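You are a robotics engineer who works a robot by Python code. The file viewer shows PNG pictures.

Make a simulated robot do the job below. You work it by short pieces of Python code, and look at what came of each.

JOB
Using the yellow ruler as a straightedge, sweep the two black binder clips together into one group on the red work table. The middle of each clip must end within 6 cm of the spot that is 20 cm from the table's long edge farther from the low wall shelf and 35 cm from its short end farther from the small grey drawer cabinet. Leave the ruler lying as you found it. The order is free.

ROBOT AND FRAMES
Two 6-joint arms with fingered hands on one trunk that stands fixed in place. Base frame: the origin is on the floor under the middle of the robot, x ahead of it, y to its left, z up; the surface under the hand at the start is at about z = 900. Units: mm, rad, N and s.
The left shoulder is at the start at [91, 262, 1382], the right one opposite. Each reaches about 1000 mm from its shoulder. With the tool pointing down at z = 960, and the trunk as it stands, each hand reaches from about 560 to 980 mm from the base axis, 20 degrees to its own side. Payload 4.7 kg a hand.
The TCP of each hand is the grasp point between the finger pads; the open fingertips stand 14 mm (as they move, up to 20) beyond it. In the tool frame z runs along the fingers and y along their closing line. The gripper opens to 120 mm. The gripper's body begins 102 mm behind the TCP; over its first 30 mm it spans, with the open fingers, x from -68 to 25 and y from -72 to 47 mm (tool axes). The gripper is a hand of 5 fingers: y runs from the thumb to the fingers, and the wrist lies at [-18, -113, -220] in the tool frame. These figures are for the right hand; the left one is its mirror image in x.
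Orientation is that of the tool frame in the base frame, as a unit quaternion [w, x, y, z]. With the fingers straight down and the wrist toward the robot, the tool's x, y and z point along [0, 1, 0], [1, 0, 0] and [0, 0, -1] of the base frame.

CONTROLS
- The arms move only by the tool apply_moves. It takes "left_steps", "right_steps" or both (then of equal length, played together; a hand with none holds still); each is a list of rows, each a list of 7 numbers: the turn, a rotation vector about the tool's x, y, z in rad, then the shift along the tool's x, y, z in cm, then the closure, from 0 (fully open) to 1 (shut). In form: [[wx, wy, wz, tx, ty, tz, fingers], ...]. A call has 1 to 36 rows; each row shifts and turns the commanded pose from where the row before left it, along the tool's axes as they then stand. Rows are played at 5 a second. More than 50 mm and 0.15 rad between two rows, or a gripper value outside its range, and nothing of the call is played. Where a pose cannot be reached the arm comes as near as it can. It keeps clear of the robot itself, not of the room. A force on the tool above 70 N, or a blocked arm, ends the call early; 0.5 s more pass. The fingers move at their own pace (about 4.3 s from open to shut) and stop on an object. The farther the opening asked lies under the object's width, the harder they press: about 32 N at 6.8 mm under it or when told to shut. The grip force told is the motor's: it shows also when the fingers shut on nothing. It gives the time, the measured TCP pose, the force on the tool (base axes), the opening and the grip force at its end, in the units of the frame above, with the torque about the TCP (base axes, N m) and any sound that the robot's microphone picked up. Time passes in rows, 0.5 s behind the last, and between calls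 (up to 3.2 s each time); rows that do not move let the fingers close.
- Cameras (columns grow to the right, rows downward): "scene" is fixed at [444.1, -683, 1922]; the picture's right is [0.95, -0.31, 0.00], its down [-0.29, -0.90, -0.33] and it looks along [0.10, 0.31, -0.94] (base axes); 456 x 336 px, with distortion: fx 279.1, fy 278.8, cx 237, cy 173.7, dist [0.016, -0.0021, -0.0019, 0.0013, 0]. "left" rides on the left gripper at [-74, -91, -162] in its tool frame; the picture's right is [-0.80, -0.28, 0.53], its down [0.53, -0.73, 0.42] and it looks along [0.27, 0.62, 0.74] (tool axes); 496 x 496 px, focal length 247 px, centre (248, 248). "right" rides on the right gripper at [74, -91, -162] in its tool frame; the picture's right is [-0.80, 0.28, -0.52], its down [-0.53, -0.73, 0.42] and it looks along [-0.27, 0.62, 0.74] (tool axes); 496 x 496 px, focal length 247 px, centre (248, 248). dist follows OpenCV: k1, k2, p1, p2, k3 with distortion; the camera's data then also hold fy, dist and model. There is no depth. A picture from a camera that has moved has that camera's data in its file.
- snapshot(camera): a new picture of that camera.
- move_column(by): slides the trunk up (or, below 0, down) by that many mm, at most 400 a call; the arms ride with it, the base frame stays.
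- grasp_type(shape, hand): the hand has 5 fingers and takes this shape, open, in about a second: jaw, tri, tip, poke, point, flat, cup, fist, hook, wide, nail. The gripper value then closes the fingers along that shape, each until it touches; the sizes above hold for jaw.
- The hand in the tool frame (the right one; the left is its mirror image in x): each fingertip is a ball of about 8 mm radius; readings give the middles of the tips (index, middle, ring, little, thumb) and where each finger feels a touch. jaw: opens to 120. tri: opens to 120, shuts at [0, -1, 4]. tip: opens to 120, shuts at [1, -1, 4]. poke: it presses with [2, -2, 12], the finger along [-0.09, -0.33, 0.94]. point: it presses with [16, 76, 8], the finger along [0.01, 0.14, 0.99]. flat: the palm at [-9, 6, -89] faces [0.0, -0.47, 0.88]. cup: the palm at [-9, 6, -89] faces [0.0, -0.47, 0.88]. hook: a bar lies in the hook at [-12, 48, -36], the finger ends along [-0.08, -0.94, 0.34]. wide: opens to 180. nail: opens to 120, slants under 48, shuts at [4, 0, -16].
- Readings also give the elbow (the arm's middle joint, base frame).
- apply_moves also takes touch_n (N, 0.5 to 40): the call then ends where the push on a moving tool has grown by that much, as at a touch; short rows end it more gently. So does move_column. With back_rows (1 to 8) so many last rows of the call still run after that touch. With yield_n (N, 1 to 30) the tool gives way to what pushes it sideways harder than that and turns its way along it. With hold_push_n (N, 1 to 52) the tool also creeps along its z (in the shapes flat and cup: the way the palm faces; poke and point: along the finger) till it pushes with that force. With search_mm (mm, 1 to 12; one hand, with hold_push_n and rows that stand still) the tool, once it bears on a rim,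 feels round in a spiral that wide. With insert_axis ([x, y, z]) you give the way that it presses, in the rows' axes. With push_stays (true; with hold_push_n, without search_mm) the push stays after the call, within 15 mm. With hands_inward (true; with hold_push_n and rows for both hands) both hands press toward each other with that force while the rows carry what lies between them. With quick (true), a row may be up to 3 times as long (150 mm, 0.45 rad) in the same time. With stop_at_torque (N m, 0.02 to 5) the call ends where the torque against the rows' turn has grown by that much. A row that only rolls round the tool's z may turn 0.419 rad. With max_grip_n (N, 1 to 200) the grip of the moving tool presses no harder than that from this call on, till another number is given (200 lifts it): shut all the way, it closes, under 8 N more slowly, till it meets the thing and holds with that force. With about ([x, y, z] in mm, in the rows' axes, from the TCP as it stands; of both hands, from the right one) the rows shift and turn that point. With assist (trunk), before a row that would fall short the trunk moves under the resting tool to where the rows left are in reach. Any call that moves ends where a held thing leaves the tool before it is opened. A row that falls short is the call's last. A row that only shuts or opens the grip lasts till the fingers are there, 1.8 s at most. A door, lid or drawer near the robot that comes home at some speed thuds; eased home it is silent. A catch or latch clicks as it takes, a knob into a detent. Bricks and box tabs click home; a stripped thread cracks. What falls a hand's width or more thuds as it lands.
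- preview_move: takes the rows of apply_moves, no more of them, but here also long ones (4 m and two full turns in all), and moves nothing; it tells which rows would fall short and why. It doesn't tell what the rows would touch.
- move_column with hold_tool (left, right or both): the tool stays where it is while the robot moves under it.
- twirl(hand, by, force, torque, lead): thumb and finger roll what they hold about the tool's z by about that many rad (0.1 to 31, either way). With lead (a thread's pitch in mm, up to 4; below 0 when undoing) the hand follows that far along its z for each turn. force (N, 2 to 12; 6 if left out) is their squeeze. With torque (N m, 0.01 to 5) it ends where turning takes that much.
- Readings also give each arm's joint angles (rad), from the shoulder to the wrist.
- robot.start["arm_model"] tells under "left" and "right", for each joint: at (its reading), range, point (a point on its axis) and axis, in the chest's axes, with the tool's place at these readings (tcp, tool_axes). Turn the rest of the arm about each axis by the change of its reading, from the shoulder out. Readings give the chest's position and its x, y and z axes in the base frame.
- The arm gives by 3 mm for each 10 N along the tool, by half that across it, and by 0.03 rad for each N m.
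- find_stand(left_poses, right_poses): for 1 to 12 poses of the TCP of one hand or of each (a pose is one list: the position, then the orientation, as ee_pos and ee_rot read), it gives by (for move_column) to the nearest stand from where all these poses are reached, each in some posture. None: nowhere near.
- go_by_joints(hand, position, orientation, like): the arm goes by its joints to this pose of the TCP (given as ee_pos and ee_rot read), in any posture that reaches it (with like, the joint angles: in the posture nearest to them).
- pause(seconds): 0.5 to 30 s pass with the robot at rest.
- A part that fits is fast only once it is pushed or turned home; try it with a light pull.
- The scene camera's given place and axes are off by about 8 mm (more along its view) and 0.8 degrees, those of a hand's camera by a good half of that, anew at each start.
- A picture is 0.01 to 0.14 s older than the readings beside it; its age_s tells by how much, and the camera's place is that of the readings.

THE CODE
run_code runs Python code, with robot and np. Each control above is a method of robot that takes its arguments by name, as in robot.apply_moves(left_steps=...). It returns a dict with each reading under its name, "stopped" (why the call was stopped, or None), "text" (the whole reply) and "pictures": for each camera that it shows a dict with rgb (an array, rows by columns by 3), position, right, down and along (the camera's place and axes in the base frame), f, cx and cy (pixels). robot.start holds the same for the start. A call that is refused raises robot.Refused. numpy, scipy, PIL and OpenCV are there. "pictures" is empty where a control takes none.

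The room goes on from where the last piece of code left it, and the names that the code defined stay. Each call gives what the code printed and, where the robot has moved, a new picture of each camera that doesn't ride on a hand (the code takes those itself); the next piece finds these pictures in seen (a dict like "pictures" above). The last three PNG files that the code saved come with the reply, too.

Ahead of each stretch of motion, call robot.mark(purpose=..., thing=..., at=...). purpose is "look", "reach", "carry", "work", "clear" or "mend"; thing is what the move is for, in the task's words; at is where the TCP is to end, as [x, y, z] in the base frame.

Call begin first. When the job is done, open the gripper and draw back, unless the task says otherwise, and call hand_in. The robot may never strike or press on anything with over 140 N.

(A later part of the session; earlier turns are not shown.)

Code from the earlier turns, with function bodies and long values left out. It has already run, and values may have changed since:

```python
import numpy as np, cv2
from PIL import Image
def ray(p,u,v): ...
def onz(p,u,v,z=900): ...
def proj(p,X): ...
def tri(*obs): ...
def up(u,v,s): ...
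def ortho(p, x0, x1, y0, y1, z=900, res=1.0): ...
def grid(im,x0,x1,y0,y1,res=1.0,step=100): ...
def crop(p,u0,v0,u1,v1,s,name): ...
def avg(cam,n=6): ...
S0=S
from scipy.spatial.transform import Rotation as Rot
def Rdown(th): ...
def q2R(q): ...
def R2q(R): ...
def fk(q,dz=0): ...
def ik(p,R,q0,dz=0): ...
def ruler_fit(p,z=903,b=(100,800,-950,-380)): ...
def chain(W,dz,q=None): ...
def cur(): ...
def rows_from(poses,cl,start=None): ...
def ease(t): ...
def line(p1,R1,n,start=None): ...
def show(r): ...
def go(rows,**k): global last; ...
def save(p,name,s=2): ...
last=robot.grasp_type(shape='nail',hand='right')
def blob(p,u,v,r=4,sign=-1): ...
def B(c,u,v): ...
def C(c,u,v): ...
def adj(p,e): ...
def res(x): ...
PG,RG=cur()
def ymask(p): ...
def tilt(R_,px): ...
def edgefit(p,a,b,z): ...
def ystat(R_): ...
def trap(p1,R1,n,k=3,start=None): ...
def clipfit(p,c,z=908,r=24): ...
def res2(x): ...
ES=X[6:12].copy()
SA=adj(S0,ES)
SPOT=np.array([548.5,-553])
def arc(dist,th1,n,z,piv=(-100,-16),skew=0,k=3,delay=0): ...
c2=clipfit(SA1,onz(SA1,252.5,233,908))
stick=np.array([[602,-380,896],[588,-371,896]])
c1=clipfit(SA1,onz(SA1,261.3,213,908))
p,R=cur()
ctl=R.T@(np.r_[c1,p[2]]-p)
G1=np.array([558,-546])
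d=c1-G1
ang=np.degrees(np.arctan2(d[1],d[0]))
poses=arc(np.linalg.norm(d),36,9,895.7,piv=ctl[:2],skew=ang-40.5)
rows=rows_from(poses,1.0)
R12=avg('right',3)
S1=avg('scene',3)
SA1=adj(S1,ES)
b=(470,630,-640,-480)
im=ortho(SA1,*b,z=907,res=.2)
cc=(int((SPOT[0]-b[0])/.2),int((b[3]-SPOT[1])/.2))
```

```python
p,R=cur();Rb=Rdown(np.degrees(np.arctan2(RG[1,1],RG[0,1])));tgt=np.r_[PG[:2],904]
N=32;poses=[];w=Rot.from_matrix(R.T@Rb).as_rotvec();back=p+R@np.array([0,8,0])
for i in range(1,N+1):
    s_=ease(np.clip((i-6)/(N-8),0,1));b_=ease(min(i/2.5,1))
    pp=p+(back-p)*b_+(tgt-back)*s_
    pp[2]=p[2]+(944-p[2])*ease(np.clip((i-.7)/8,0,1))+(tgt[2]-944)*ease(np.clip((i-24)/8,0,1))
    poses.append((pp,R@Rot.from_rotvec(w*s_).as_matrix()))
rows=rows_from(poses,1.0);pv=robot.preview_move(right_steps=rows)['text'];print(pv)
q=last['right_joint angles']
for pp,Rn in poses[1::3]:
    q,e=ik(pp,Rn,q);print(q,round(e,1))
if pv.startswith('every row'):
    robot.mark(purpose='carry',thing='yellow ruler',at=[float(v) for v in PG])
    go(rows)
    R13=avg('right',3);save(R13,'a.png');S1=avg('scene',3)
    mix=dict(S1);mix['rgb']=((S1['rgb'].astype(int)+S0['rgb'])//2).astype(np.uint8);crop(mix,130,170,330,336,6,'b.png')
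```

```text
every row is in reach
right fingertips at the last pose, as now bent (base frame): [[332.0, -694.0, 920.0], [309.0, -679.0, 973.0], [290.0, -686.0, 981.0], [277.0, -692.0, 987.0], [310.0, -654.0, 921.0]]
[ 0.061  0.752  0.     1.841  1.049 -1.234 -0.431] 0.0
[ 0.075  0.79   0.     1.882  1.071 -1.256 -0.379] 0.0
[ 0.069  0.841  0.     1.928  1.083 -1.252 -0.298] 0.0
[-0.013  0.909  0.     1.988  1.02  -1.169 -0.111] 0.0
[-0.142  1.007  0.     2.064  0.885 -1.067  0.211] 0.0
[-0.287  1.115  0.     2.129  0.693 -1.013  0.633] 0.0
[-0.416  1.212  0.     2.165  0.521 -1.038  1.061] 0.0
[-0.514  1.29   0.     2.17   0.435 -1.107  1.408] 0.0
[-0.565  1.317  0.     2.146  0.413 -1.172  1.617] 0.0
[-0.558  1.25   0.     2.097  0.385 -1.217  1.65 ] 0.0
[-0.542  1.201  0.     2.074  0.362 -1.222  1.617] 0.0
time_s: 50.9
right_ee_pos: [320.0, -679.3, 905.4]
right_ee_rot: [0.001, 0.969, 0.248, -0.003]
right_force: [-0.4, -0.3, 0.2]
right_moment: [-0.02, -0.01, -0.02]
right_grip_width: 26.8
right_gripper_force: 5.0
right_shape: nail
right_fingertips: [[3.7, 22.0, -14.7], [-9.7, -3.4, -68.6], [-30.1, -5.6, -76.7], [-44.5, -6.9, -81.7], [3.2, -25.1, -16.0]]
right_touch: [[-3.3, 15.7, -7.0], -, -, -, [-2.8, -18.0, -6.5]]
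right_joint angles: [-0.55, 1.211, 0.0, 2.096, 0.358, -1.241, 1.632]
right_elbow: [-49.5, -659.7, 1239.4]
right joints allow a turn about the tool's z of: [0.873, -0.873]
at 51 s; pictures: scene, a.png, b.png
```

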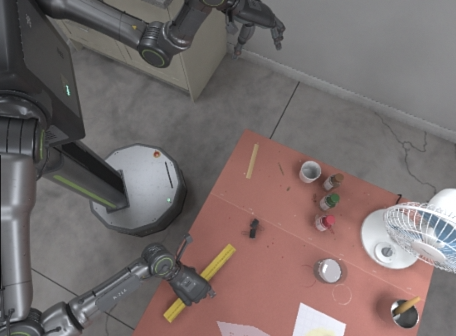

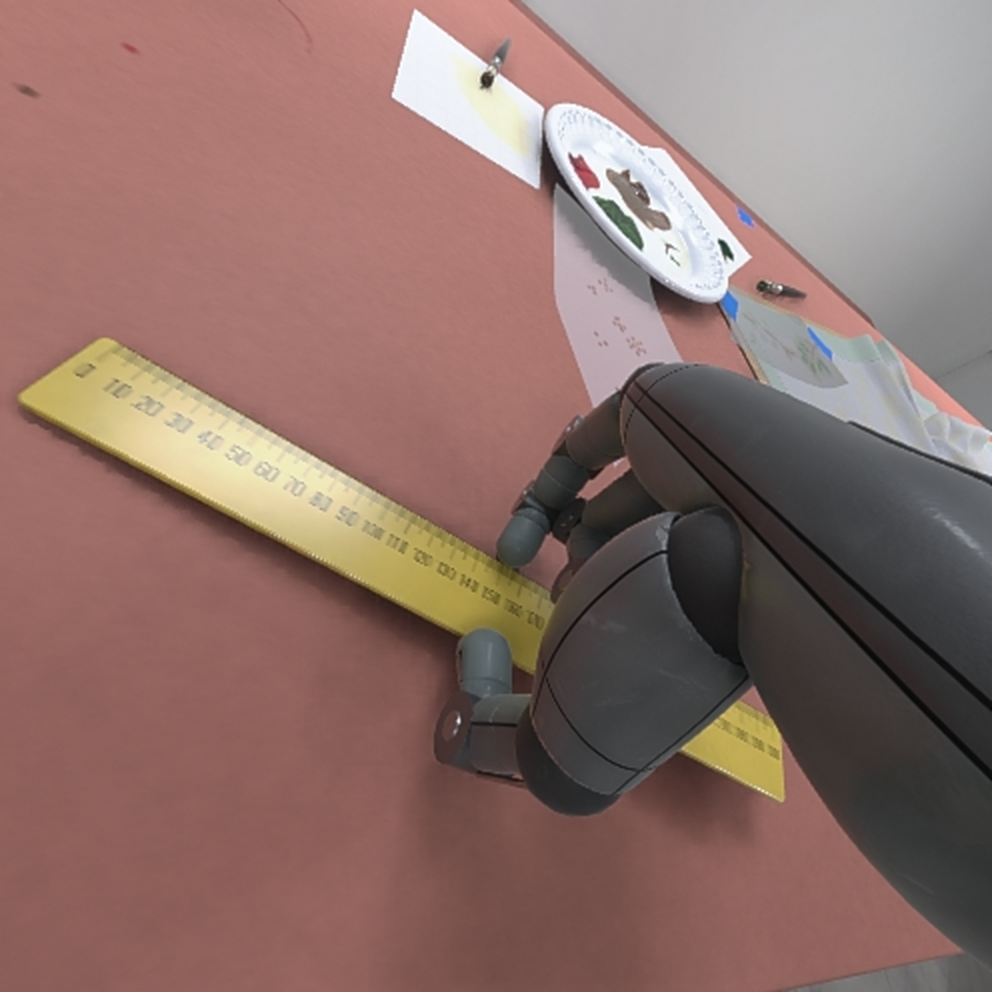

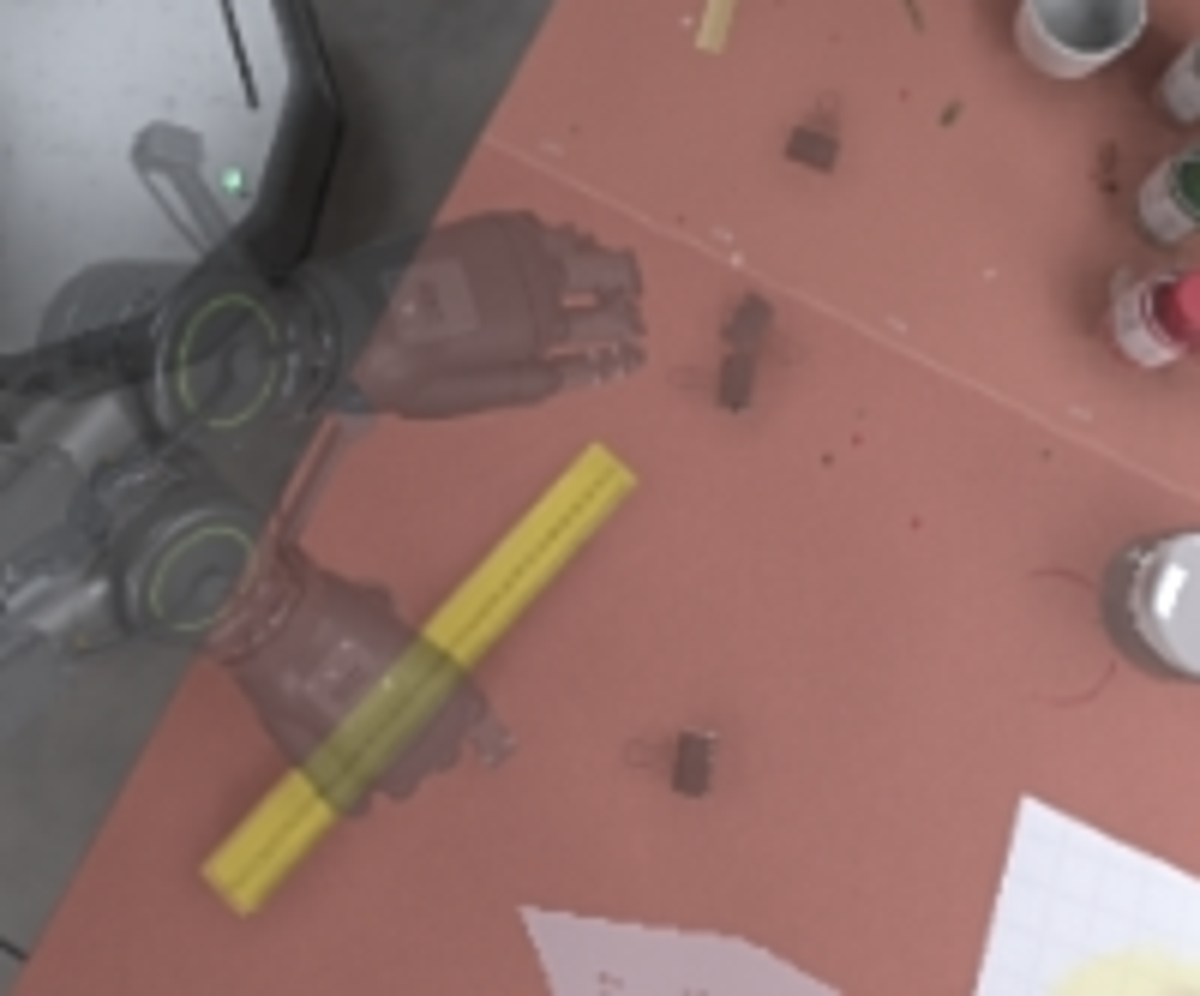

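```python
p,R=cur()
go(rows_from(line(np.r_[PG[:2],895.0],R,6),1.0)+[[0,0,0,0,0,0,.63]]*3)
R14=avg('right',3);save(R14,'a.png')
```

```text
time_s: 53.6
right_ee_pos: [317.6, -676.3, 896.0]
right_ee_rot: [0.001, 0.969, 0.248, -0.003]
right_force: [-0.3, 0.6, 1.0]
right_mean force: [-0.51, 0.02, 0.15]
right_moment: [0.03, 0.03, 0.0]
right_grip_width: 45.1
right_gripper_force: 0.0
right_shape: nail
right_fingertips: [[2.1, 30.7, -15.0], [-9.1, -5.2, -55.4], [-30.1, -9.7, -65.4], [-43.2, -8.2, -74.7], [0.4, -32.0, -16.8]]
right_joint angles: [-0.541, 1.171, 0.0, 2.082, 0.335, -1.241, 1.604]
right_elbow: [-54.9, -650.3, 1226.8]
right joints allow a turn about the tool's z of: [0.873, -0.873]
at 54 s; pictures: scene, a.png
```

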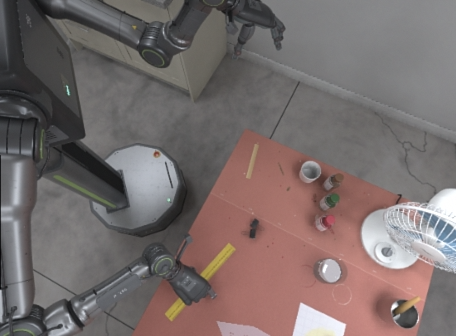

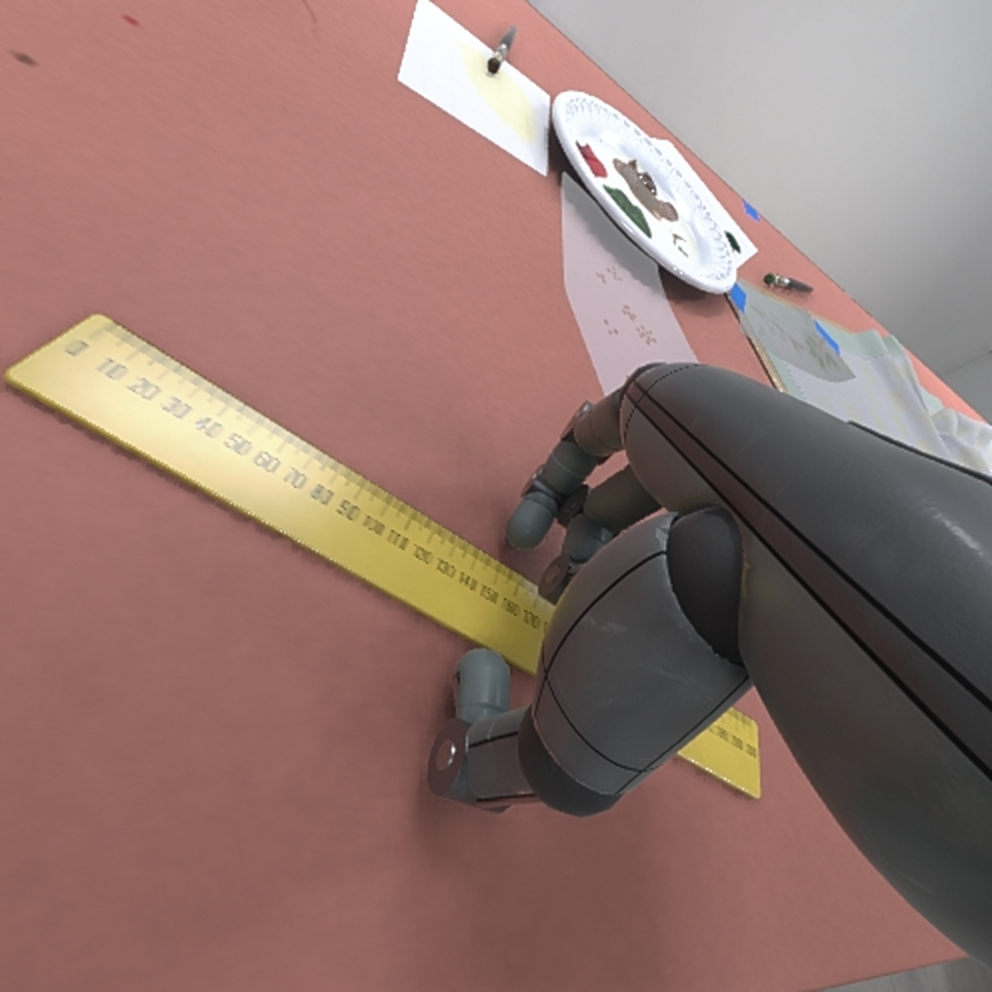

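```python
p,R=cur()
for tgt in ([318,-680,1030],[325,-715,1030],[335,-750,1030]):
    poses=trap(tgt,R,14);cl=np.clip(.63-np.maximum(0,np.arange(1,15)-3)*.06,0,1)
    rows=rows_from(poses,cl);pv=robot.preview_move(right_steps=rows)['text'];print(tgt,pv)
    if pv.startswith('every row'):
        robot.mark(purpose='clear',thing='yellow ruler',at=tgt);go(rows);break
S2=avg('scene',4);SA2=adj(S2,ES);R15=avg('right',3);save(R15,'a.png')
mix=dict(S2);mix['rgb']=((S2['rgb'].astype(int)+S0['rgb'])//2).astype(np.uint8);crop(mix,130,110,456,336,4,'b.png')
b=(470,630,-640,-480);im=ortho(SA2,*b,z=907,res=.2)
cc=(int((SPOT[0]-b[0])/.2),int((b[3]-SPOT[1])/.2));cv2.circle(im,cc,300,(0,255,0),1);cv2.circle(im,cc,4,(0,255,0),-1);Image.fromarray(im).save('c.png')
```

```text
[318, -680, 1030] right hand would fall short: row 11, 12, 13, 14 (row 11: the arm can't take that pose from this posture; short by 11.0 mm and 0.0 rad; the last pose is in reach with the trunk moved by 50.0 mm; with assist the robot looks for a place from which the rows are in reach)
right fingertips at the last pose, as now bent (base frame): [[335.0, -705.0, 1044.0], [307.0, -679.0, 1085.0], [287.0, -685.0, 1095.0], [276.0, -692.0, 1103.0], [303.0, -651.0, 1046.0]]
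[325, -715, 1030] right hand would fall short: row 10, 11, 12, 13, 14 (row 10: the arm can't take that pose from this posture; short by 5.0 mm and 0.0 rad; the last pose is in reach with the trunk moved by 50.0 mm; with assist the robot looks for a place from which the rows are in reach)
right fingertips at the last pose, as now bent (base frame): [[341.0, -740.0, 1044.0], [313.0, -714.0, 1085.0], [294.0, -720.0, 1095.0], [283.0, -726.0, 1103.0], [310.0, -685.0, 1046.0]]
[335, -750, 1030] right hand would fall short: row 10, 11, 12, 13, 14 (row 10: the arm can't take that pose from this posture; short by 5.0 mm and 0.0 rad; the last pose is in reach with the trunk moved by 50.0 mm; with assist the robot looks for a place from which the rows are in reach)
right fingertips at the last pose, as now bent (base frame): [[352.0, -775.0, 1044.0], [324.0, -749.0, 1085.0], [305.0, -755.0, 1095.0], [293.0, -761.0, 1103.0], [321.0, -720.0, 1046.0]]
at 54 s; pictures: scene, a.png, b.png, c.png
```

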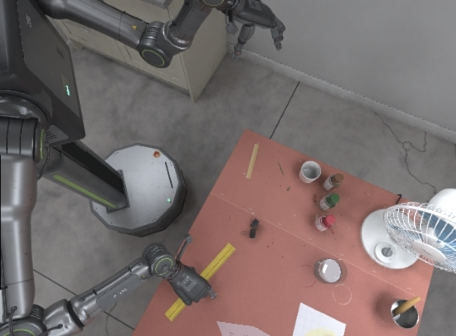

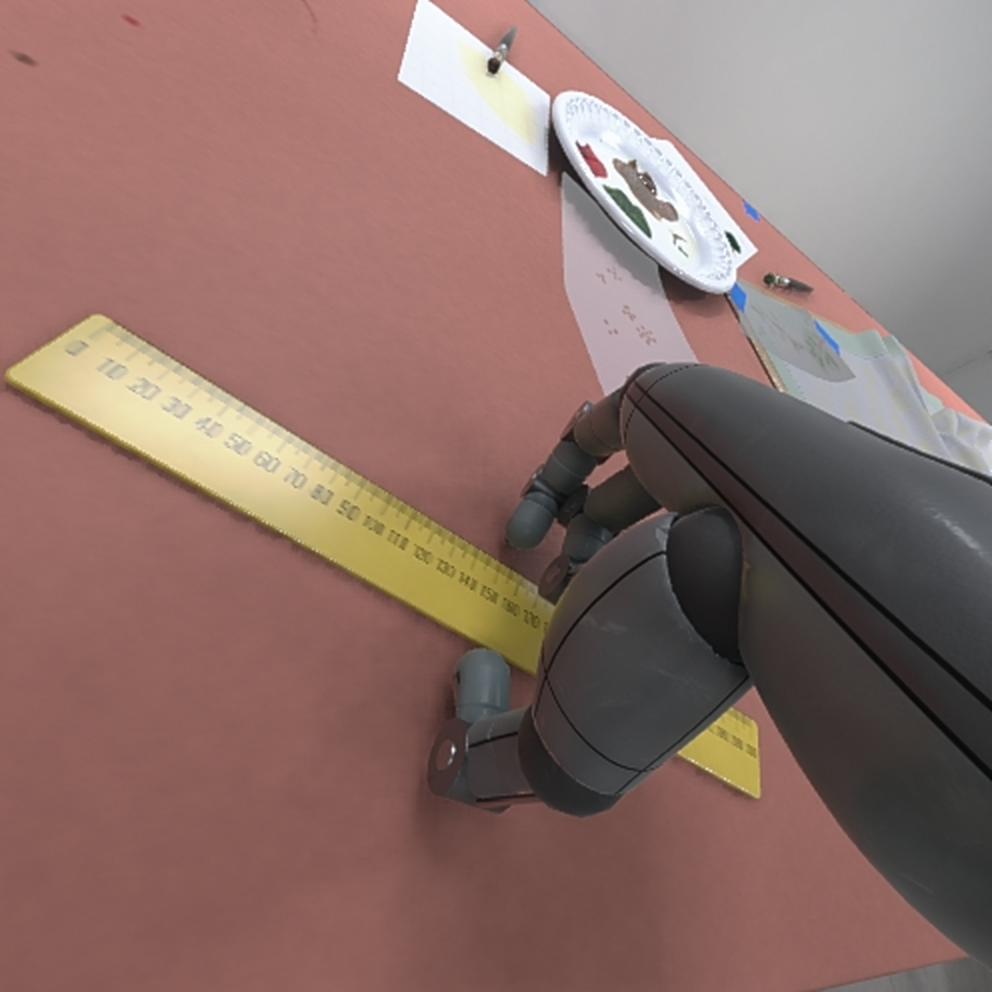

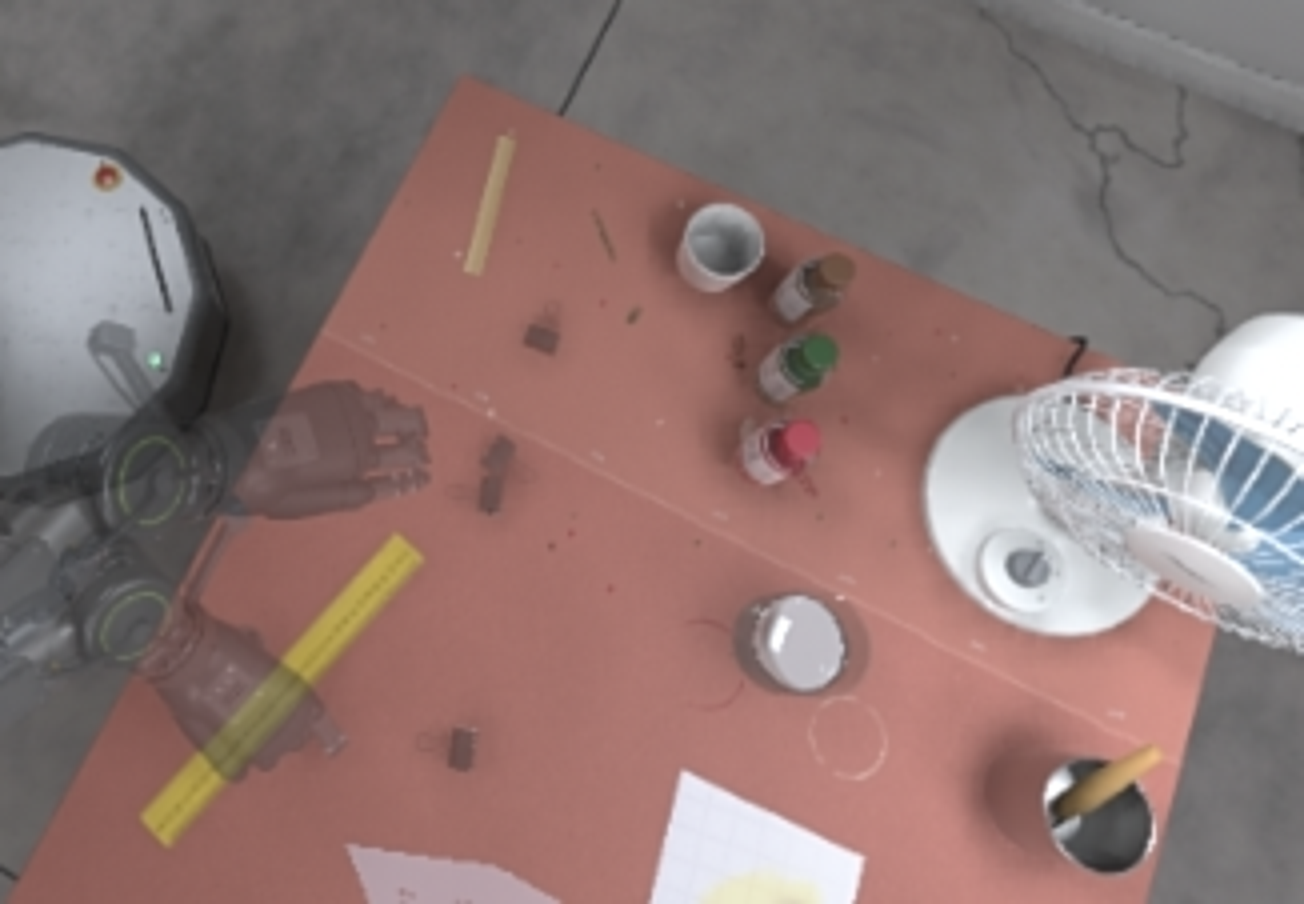

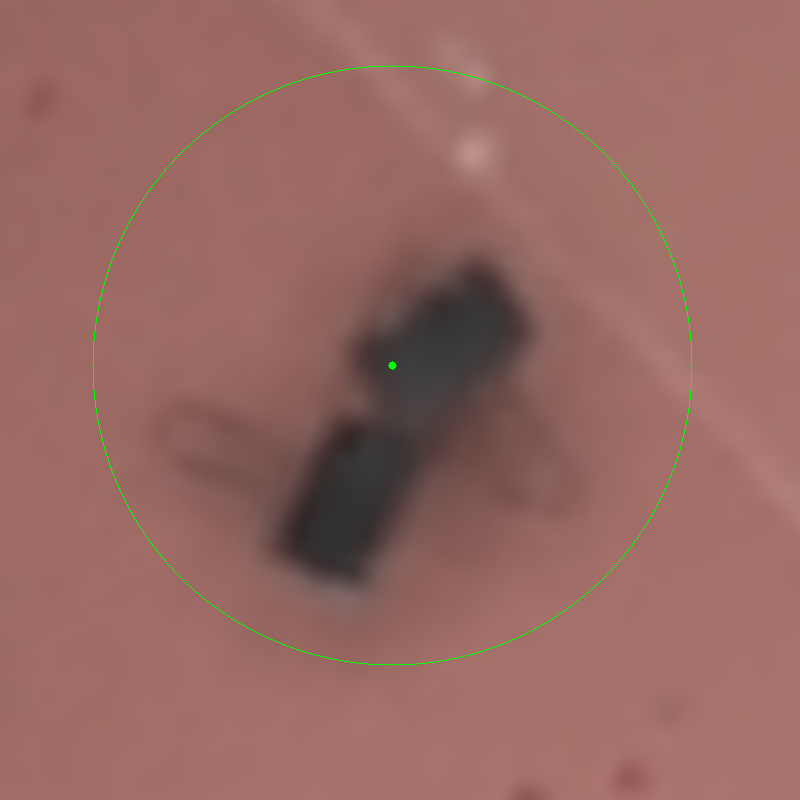

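```python
p,R=cur();N=18
for tgt,th in (([370,-580,1025],-25),([395,-540,1035],-10),([412,-517,1045],0)):
    tgt=np.array(tgt,float);w=Rot.from_matrix(R.T@Rdown(th)).as_rotvec();poses=[]
    for i in range(1,N+1):
        s_=ease(np.clip((i-3)/(N-3),0,1));pp=p+(tgt-p)*s_;pp[2]=p[2]+(tgt[2]-p[2])*np.sin(np.pi/2*(i-.5)/(N-.5))
        poses.append((pp,R@Rot.from_rotvec(w*s_).as_matrix()))
    cl=np.clip(.63-np.maximum(0,np.arange(1,N+1)-4)*.05,0,1)
    rows=rows_from(poses,cl);pv=robot.preview_move(right_steps=rows)['text'];print(tgt,pv)
    if pv.startswith('every row'):
        robot.mark(purpose='clear',thing='yellow ruler',at=tgt.tolist());go(rows);break
S2=avg('scene',4);SA2=adj(S2,ES);R15=avg('right',3);save(R15,'a.png');crop(S2,130,110,456,336,4,'b.png')
print('ruler before',ruler_fit(SA,z=902),'after',ruler_fit(SA2,z=902))
```

```text
[ 370. -580. 1025.] right hand would fall short: row 14, 16 (row 14: the arm can't take that pose from this posture; short by 7.0 mm and 0.035 rad; the last pose is in reach with the trunk moved by 50.0 mm; with assist the robot looks for a place from which the rows are in reach)
right fingertips at the last pose, as now bent (base frame): [[399.0, -590.0, 1039.0], [361.0, -586.0, 1080.0], [349.0, -602.0, 1090.0], [343.0, -614.0, 1098.0], [341.0, -565.0, 1041.0]]
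[ 395. -540. 1035.] every row is in reach
right fingertips at the last pose, as now bent (base frame): [[425.0, -542.0, 1049.0], [388.0, -548.0, 1090.0], [380.0, -567.0, 1100.0], [378.0, -580.0, 1108.0], [363.0, -532.0, 1050.0]]
time_s: 58.4
right_ee_pos: [394.2, -538.5, 1033.3]
right_ee_rot: [0.001, 0.765, 0.644, 0.001]
right_force: [-0.1, 0.4, -0.3]
right_moment: [0.0, 0.01, 0.0]
right_grip_width: 113.7
right_gripper_force: 0.1
right_shape: nail
right_fingertips: [[0.2, 68.1, 3.7], [-9.1, -5.2, -55.4], [-30.1, -9.7, -65.4], [-44.0, -9.6, -74.0], [-0.5, -68.4, 1.7]]
right_joint angles: [-0.627, 1.758, 0.0, 2.344, 0.473, -0.726, 1.443]
right_elbow: [53.4, -686.9, 1443.1]
right joints allow a turn about the tool's z of: [0.873, 0.0]
ruler before (array([ 320.923, -675.301]), np.float64(28.830346094891055), array([309.892,  32.936])) after (array([ 319.751, -672.662]), np.float64(28.797630777341713), array([309.977,  32.882]))
at 62 s; pictures: scene, a.png, b.png
```

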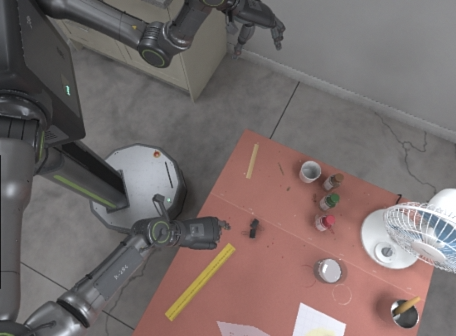

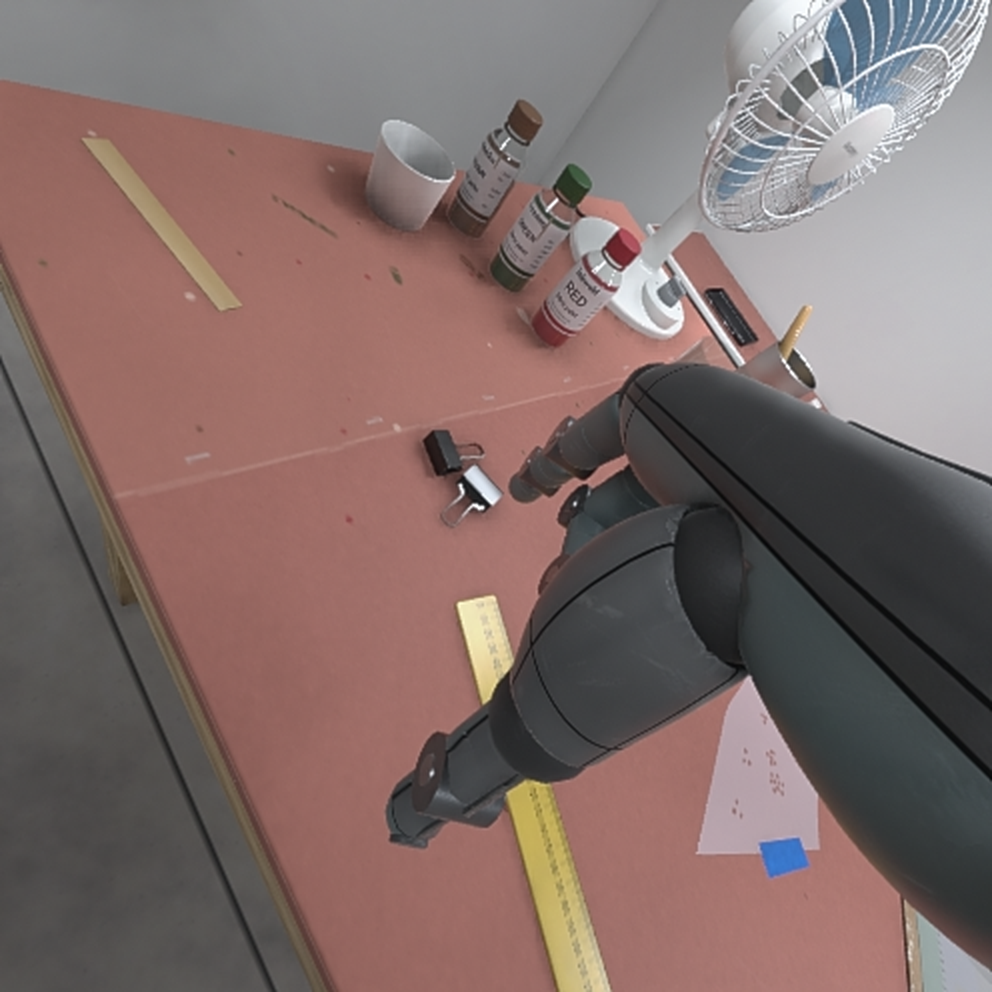

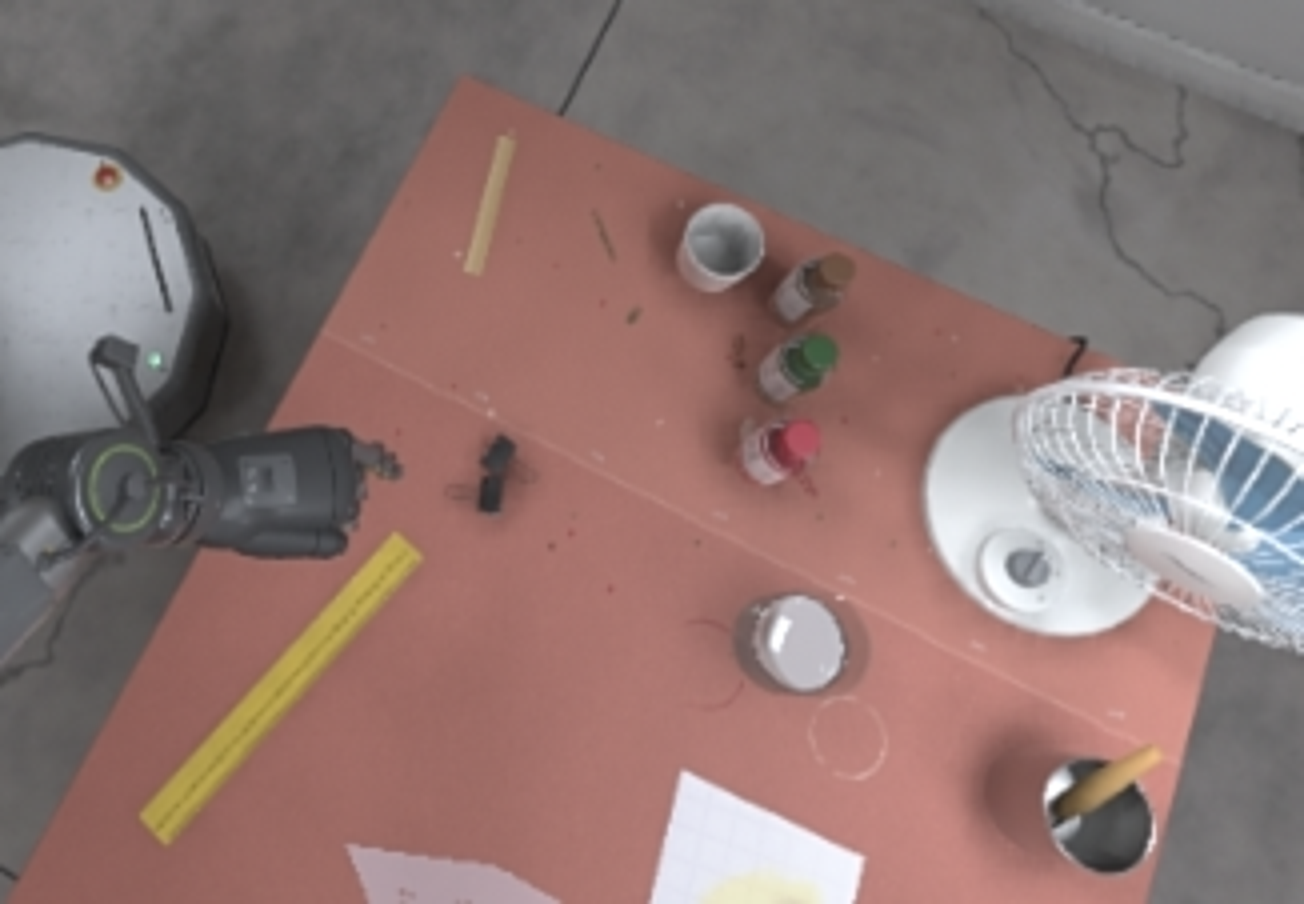

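Request:
hand_in()

```text
Handed in.
```

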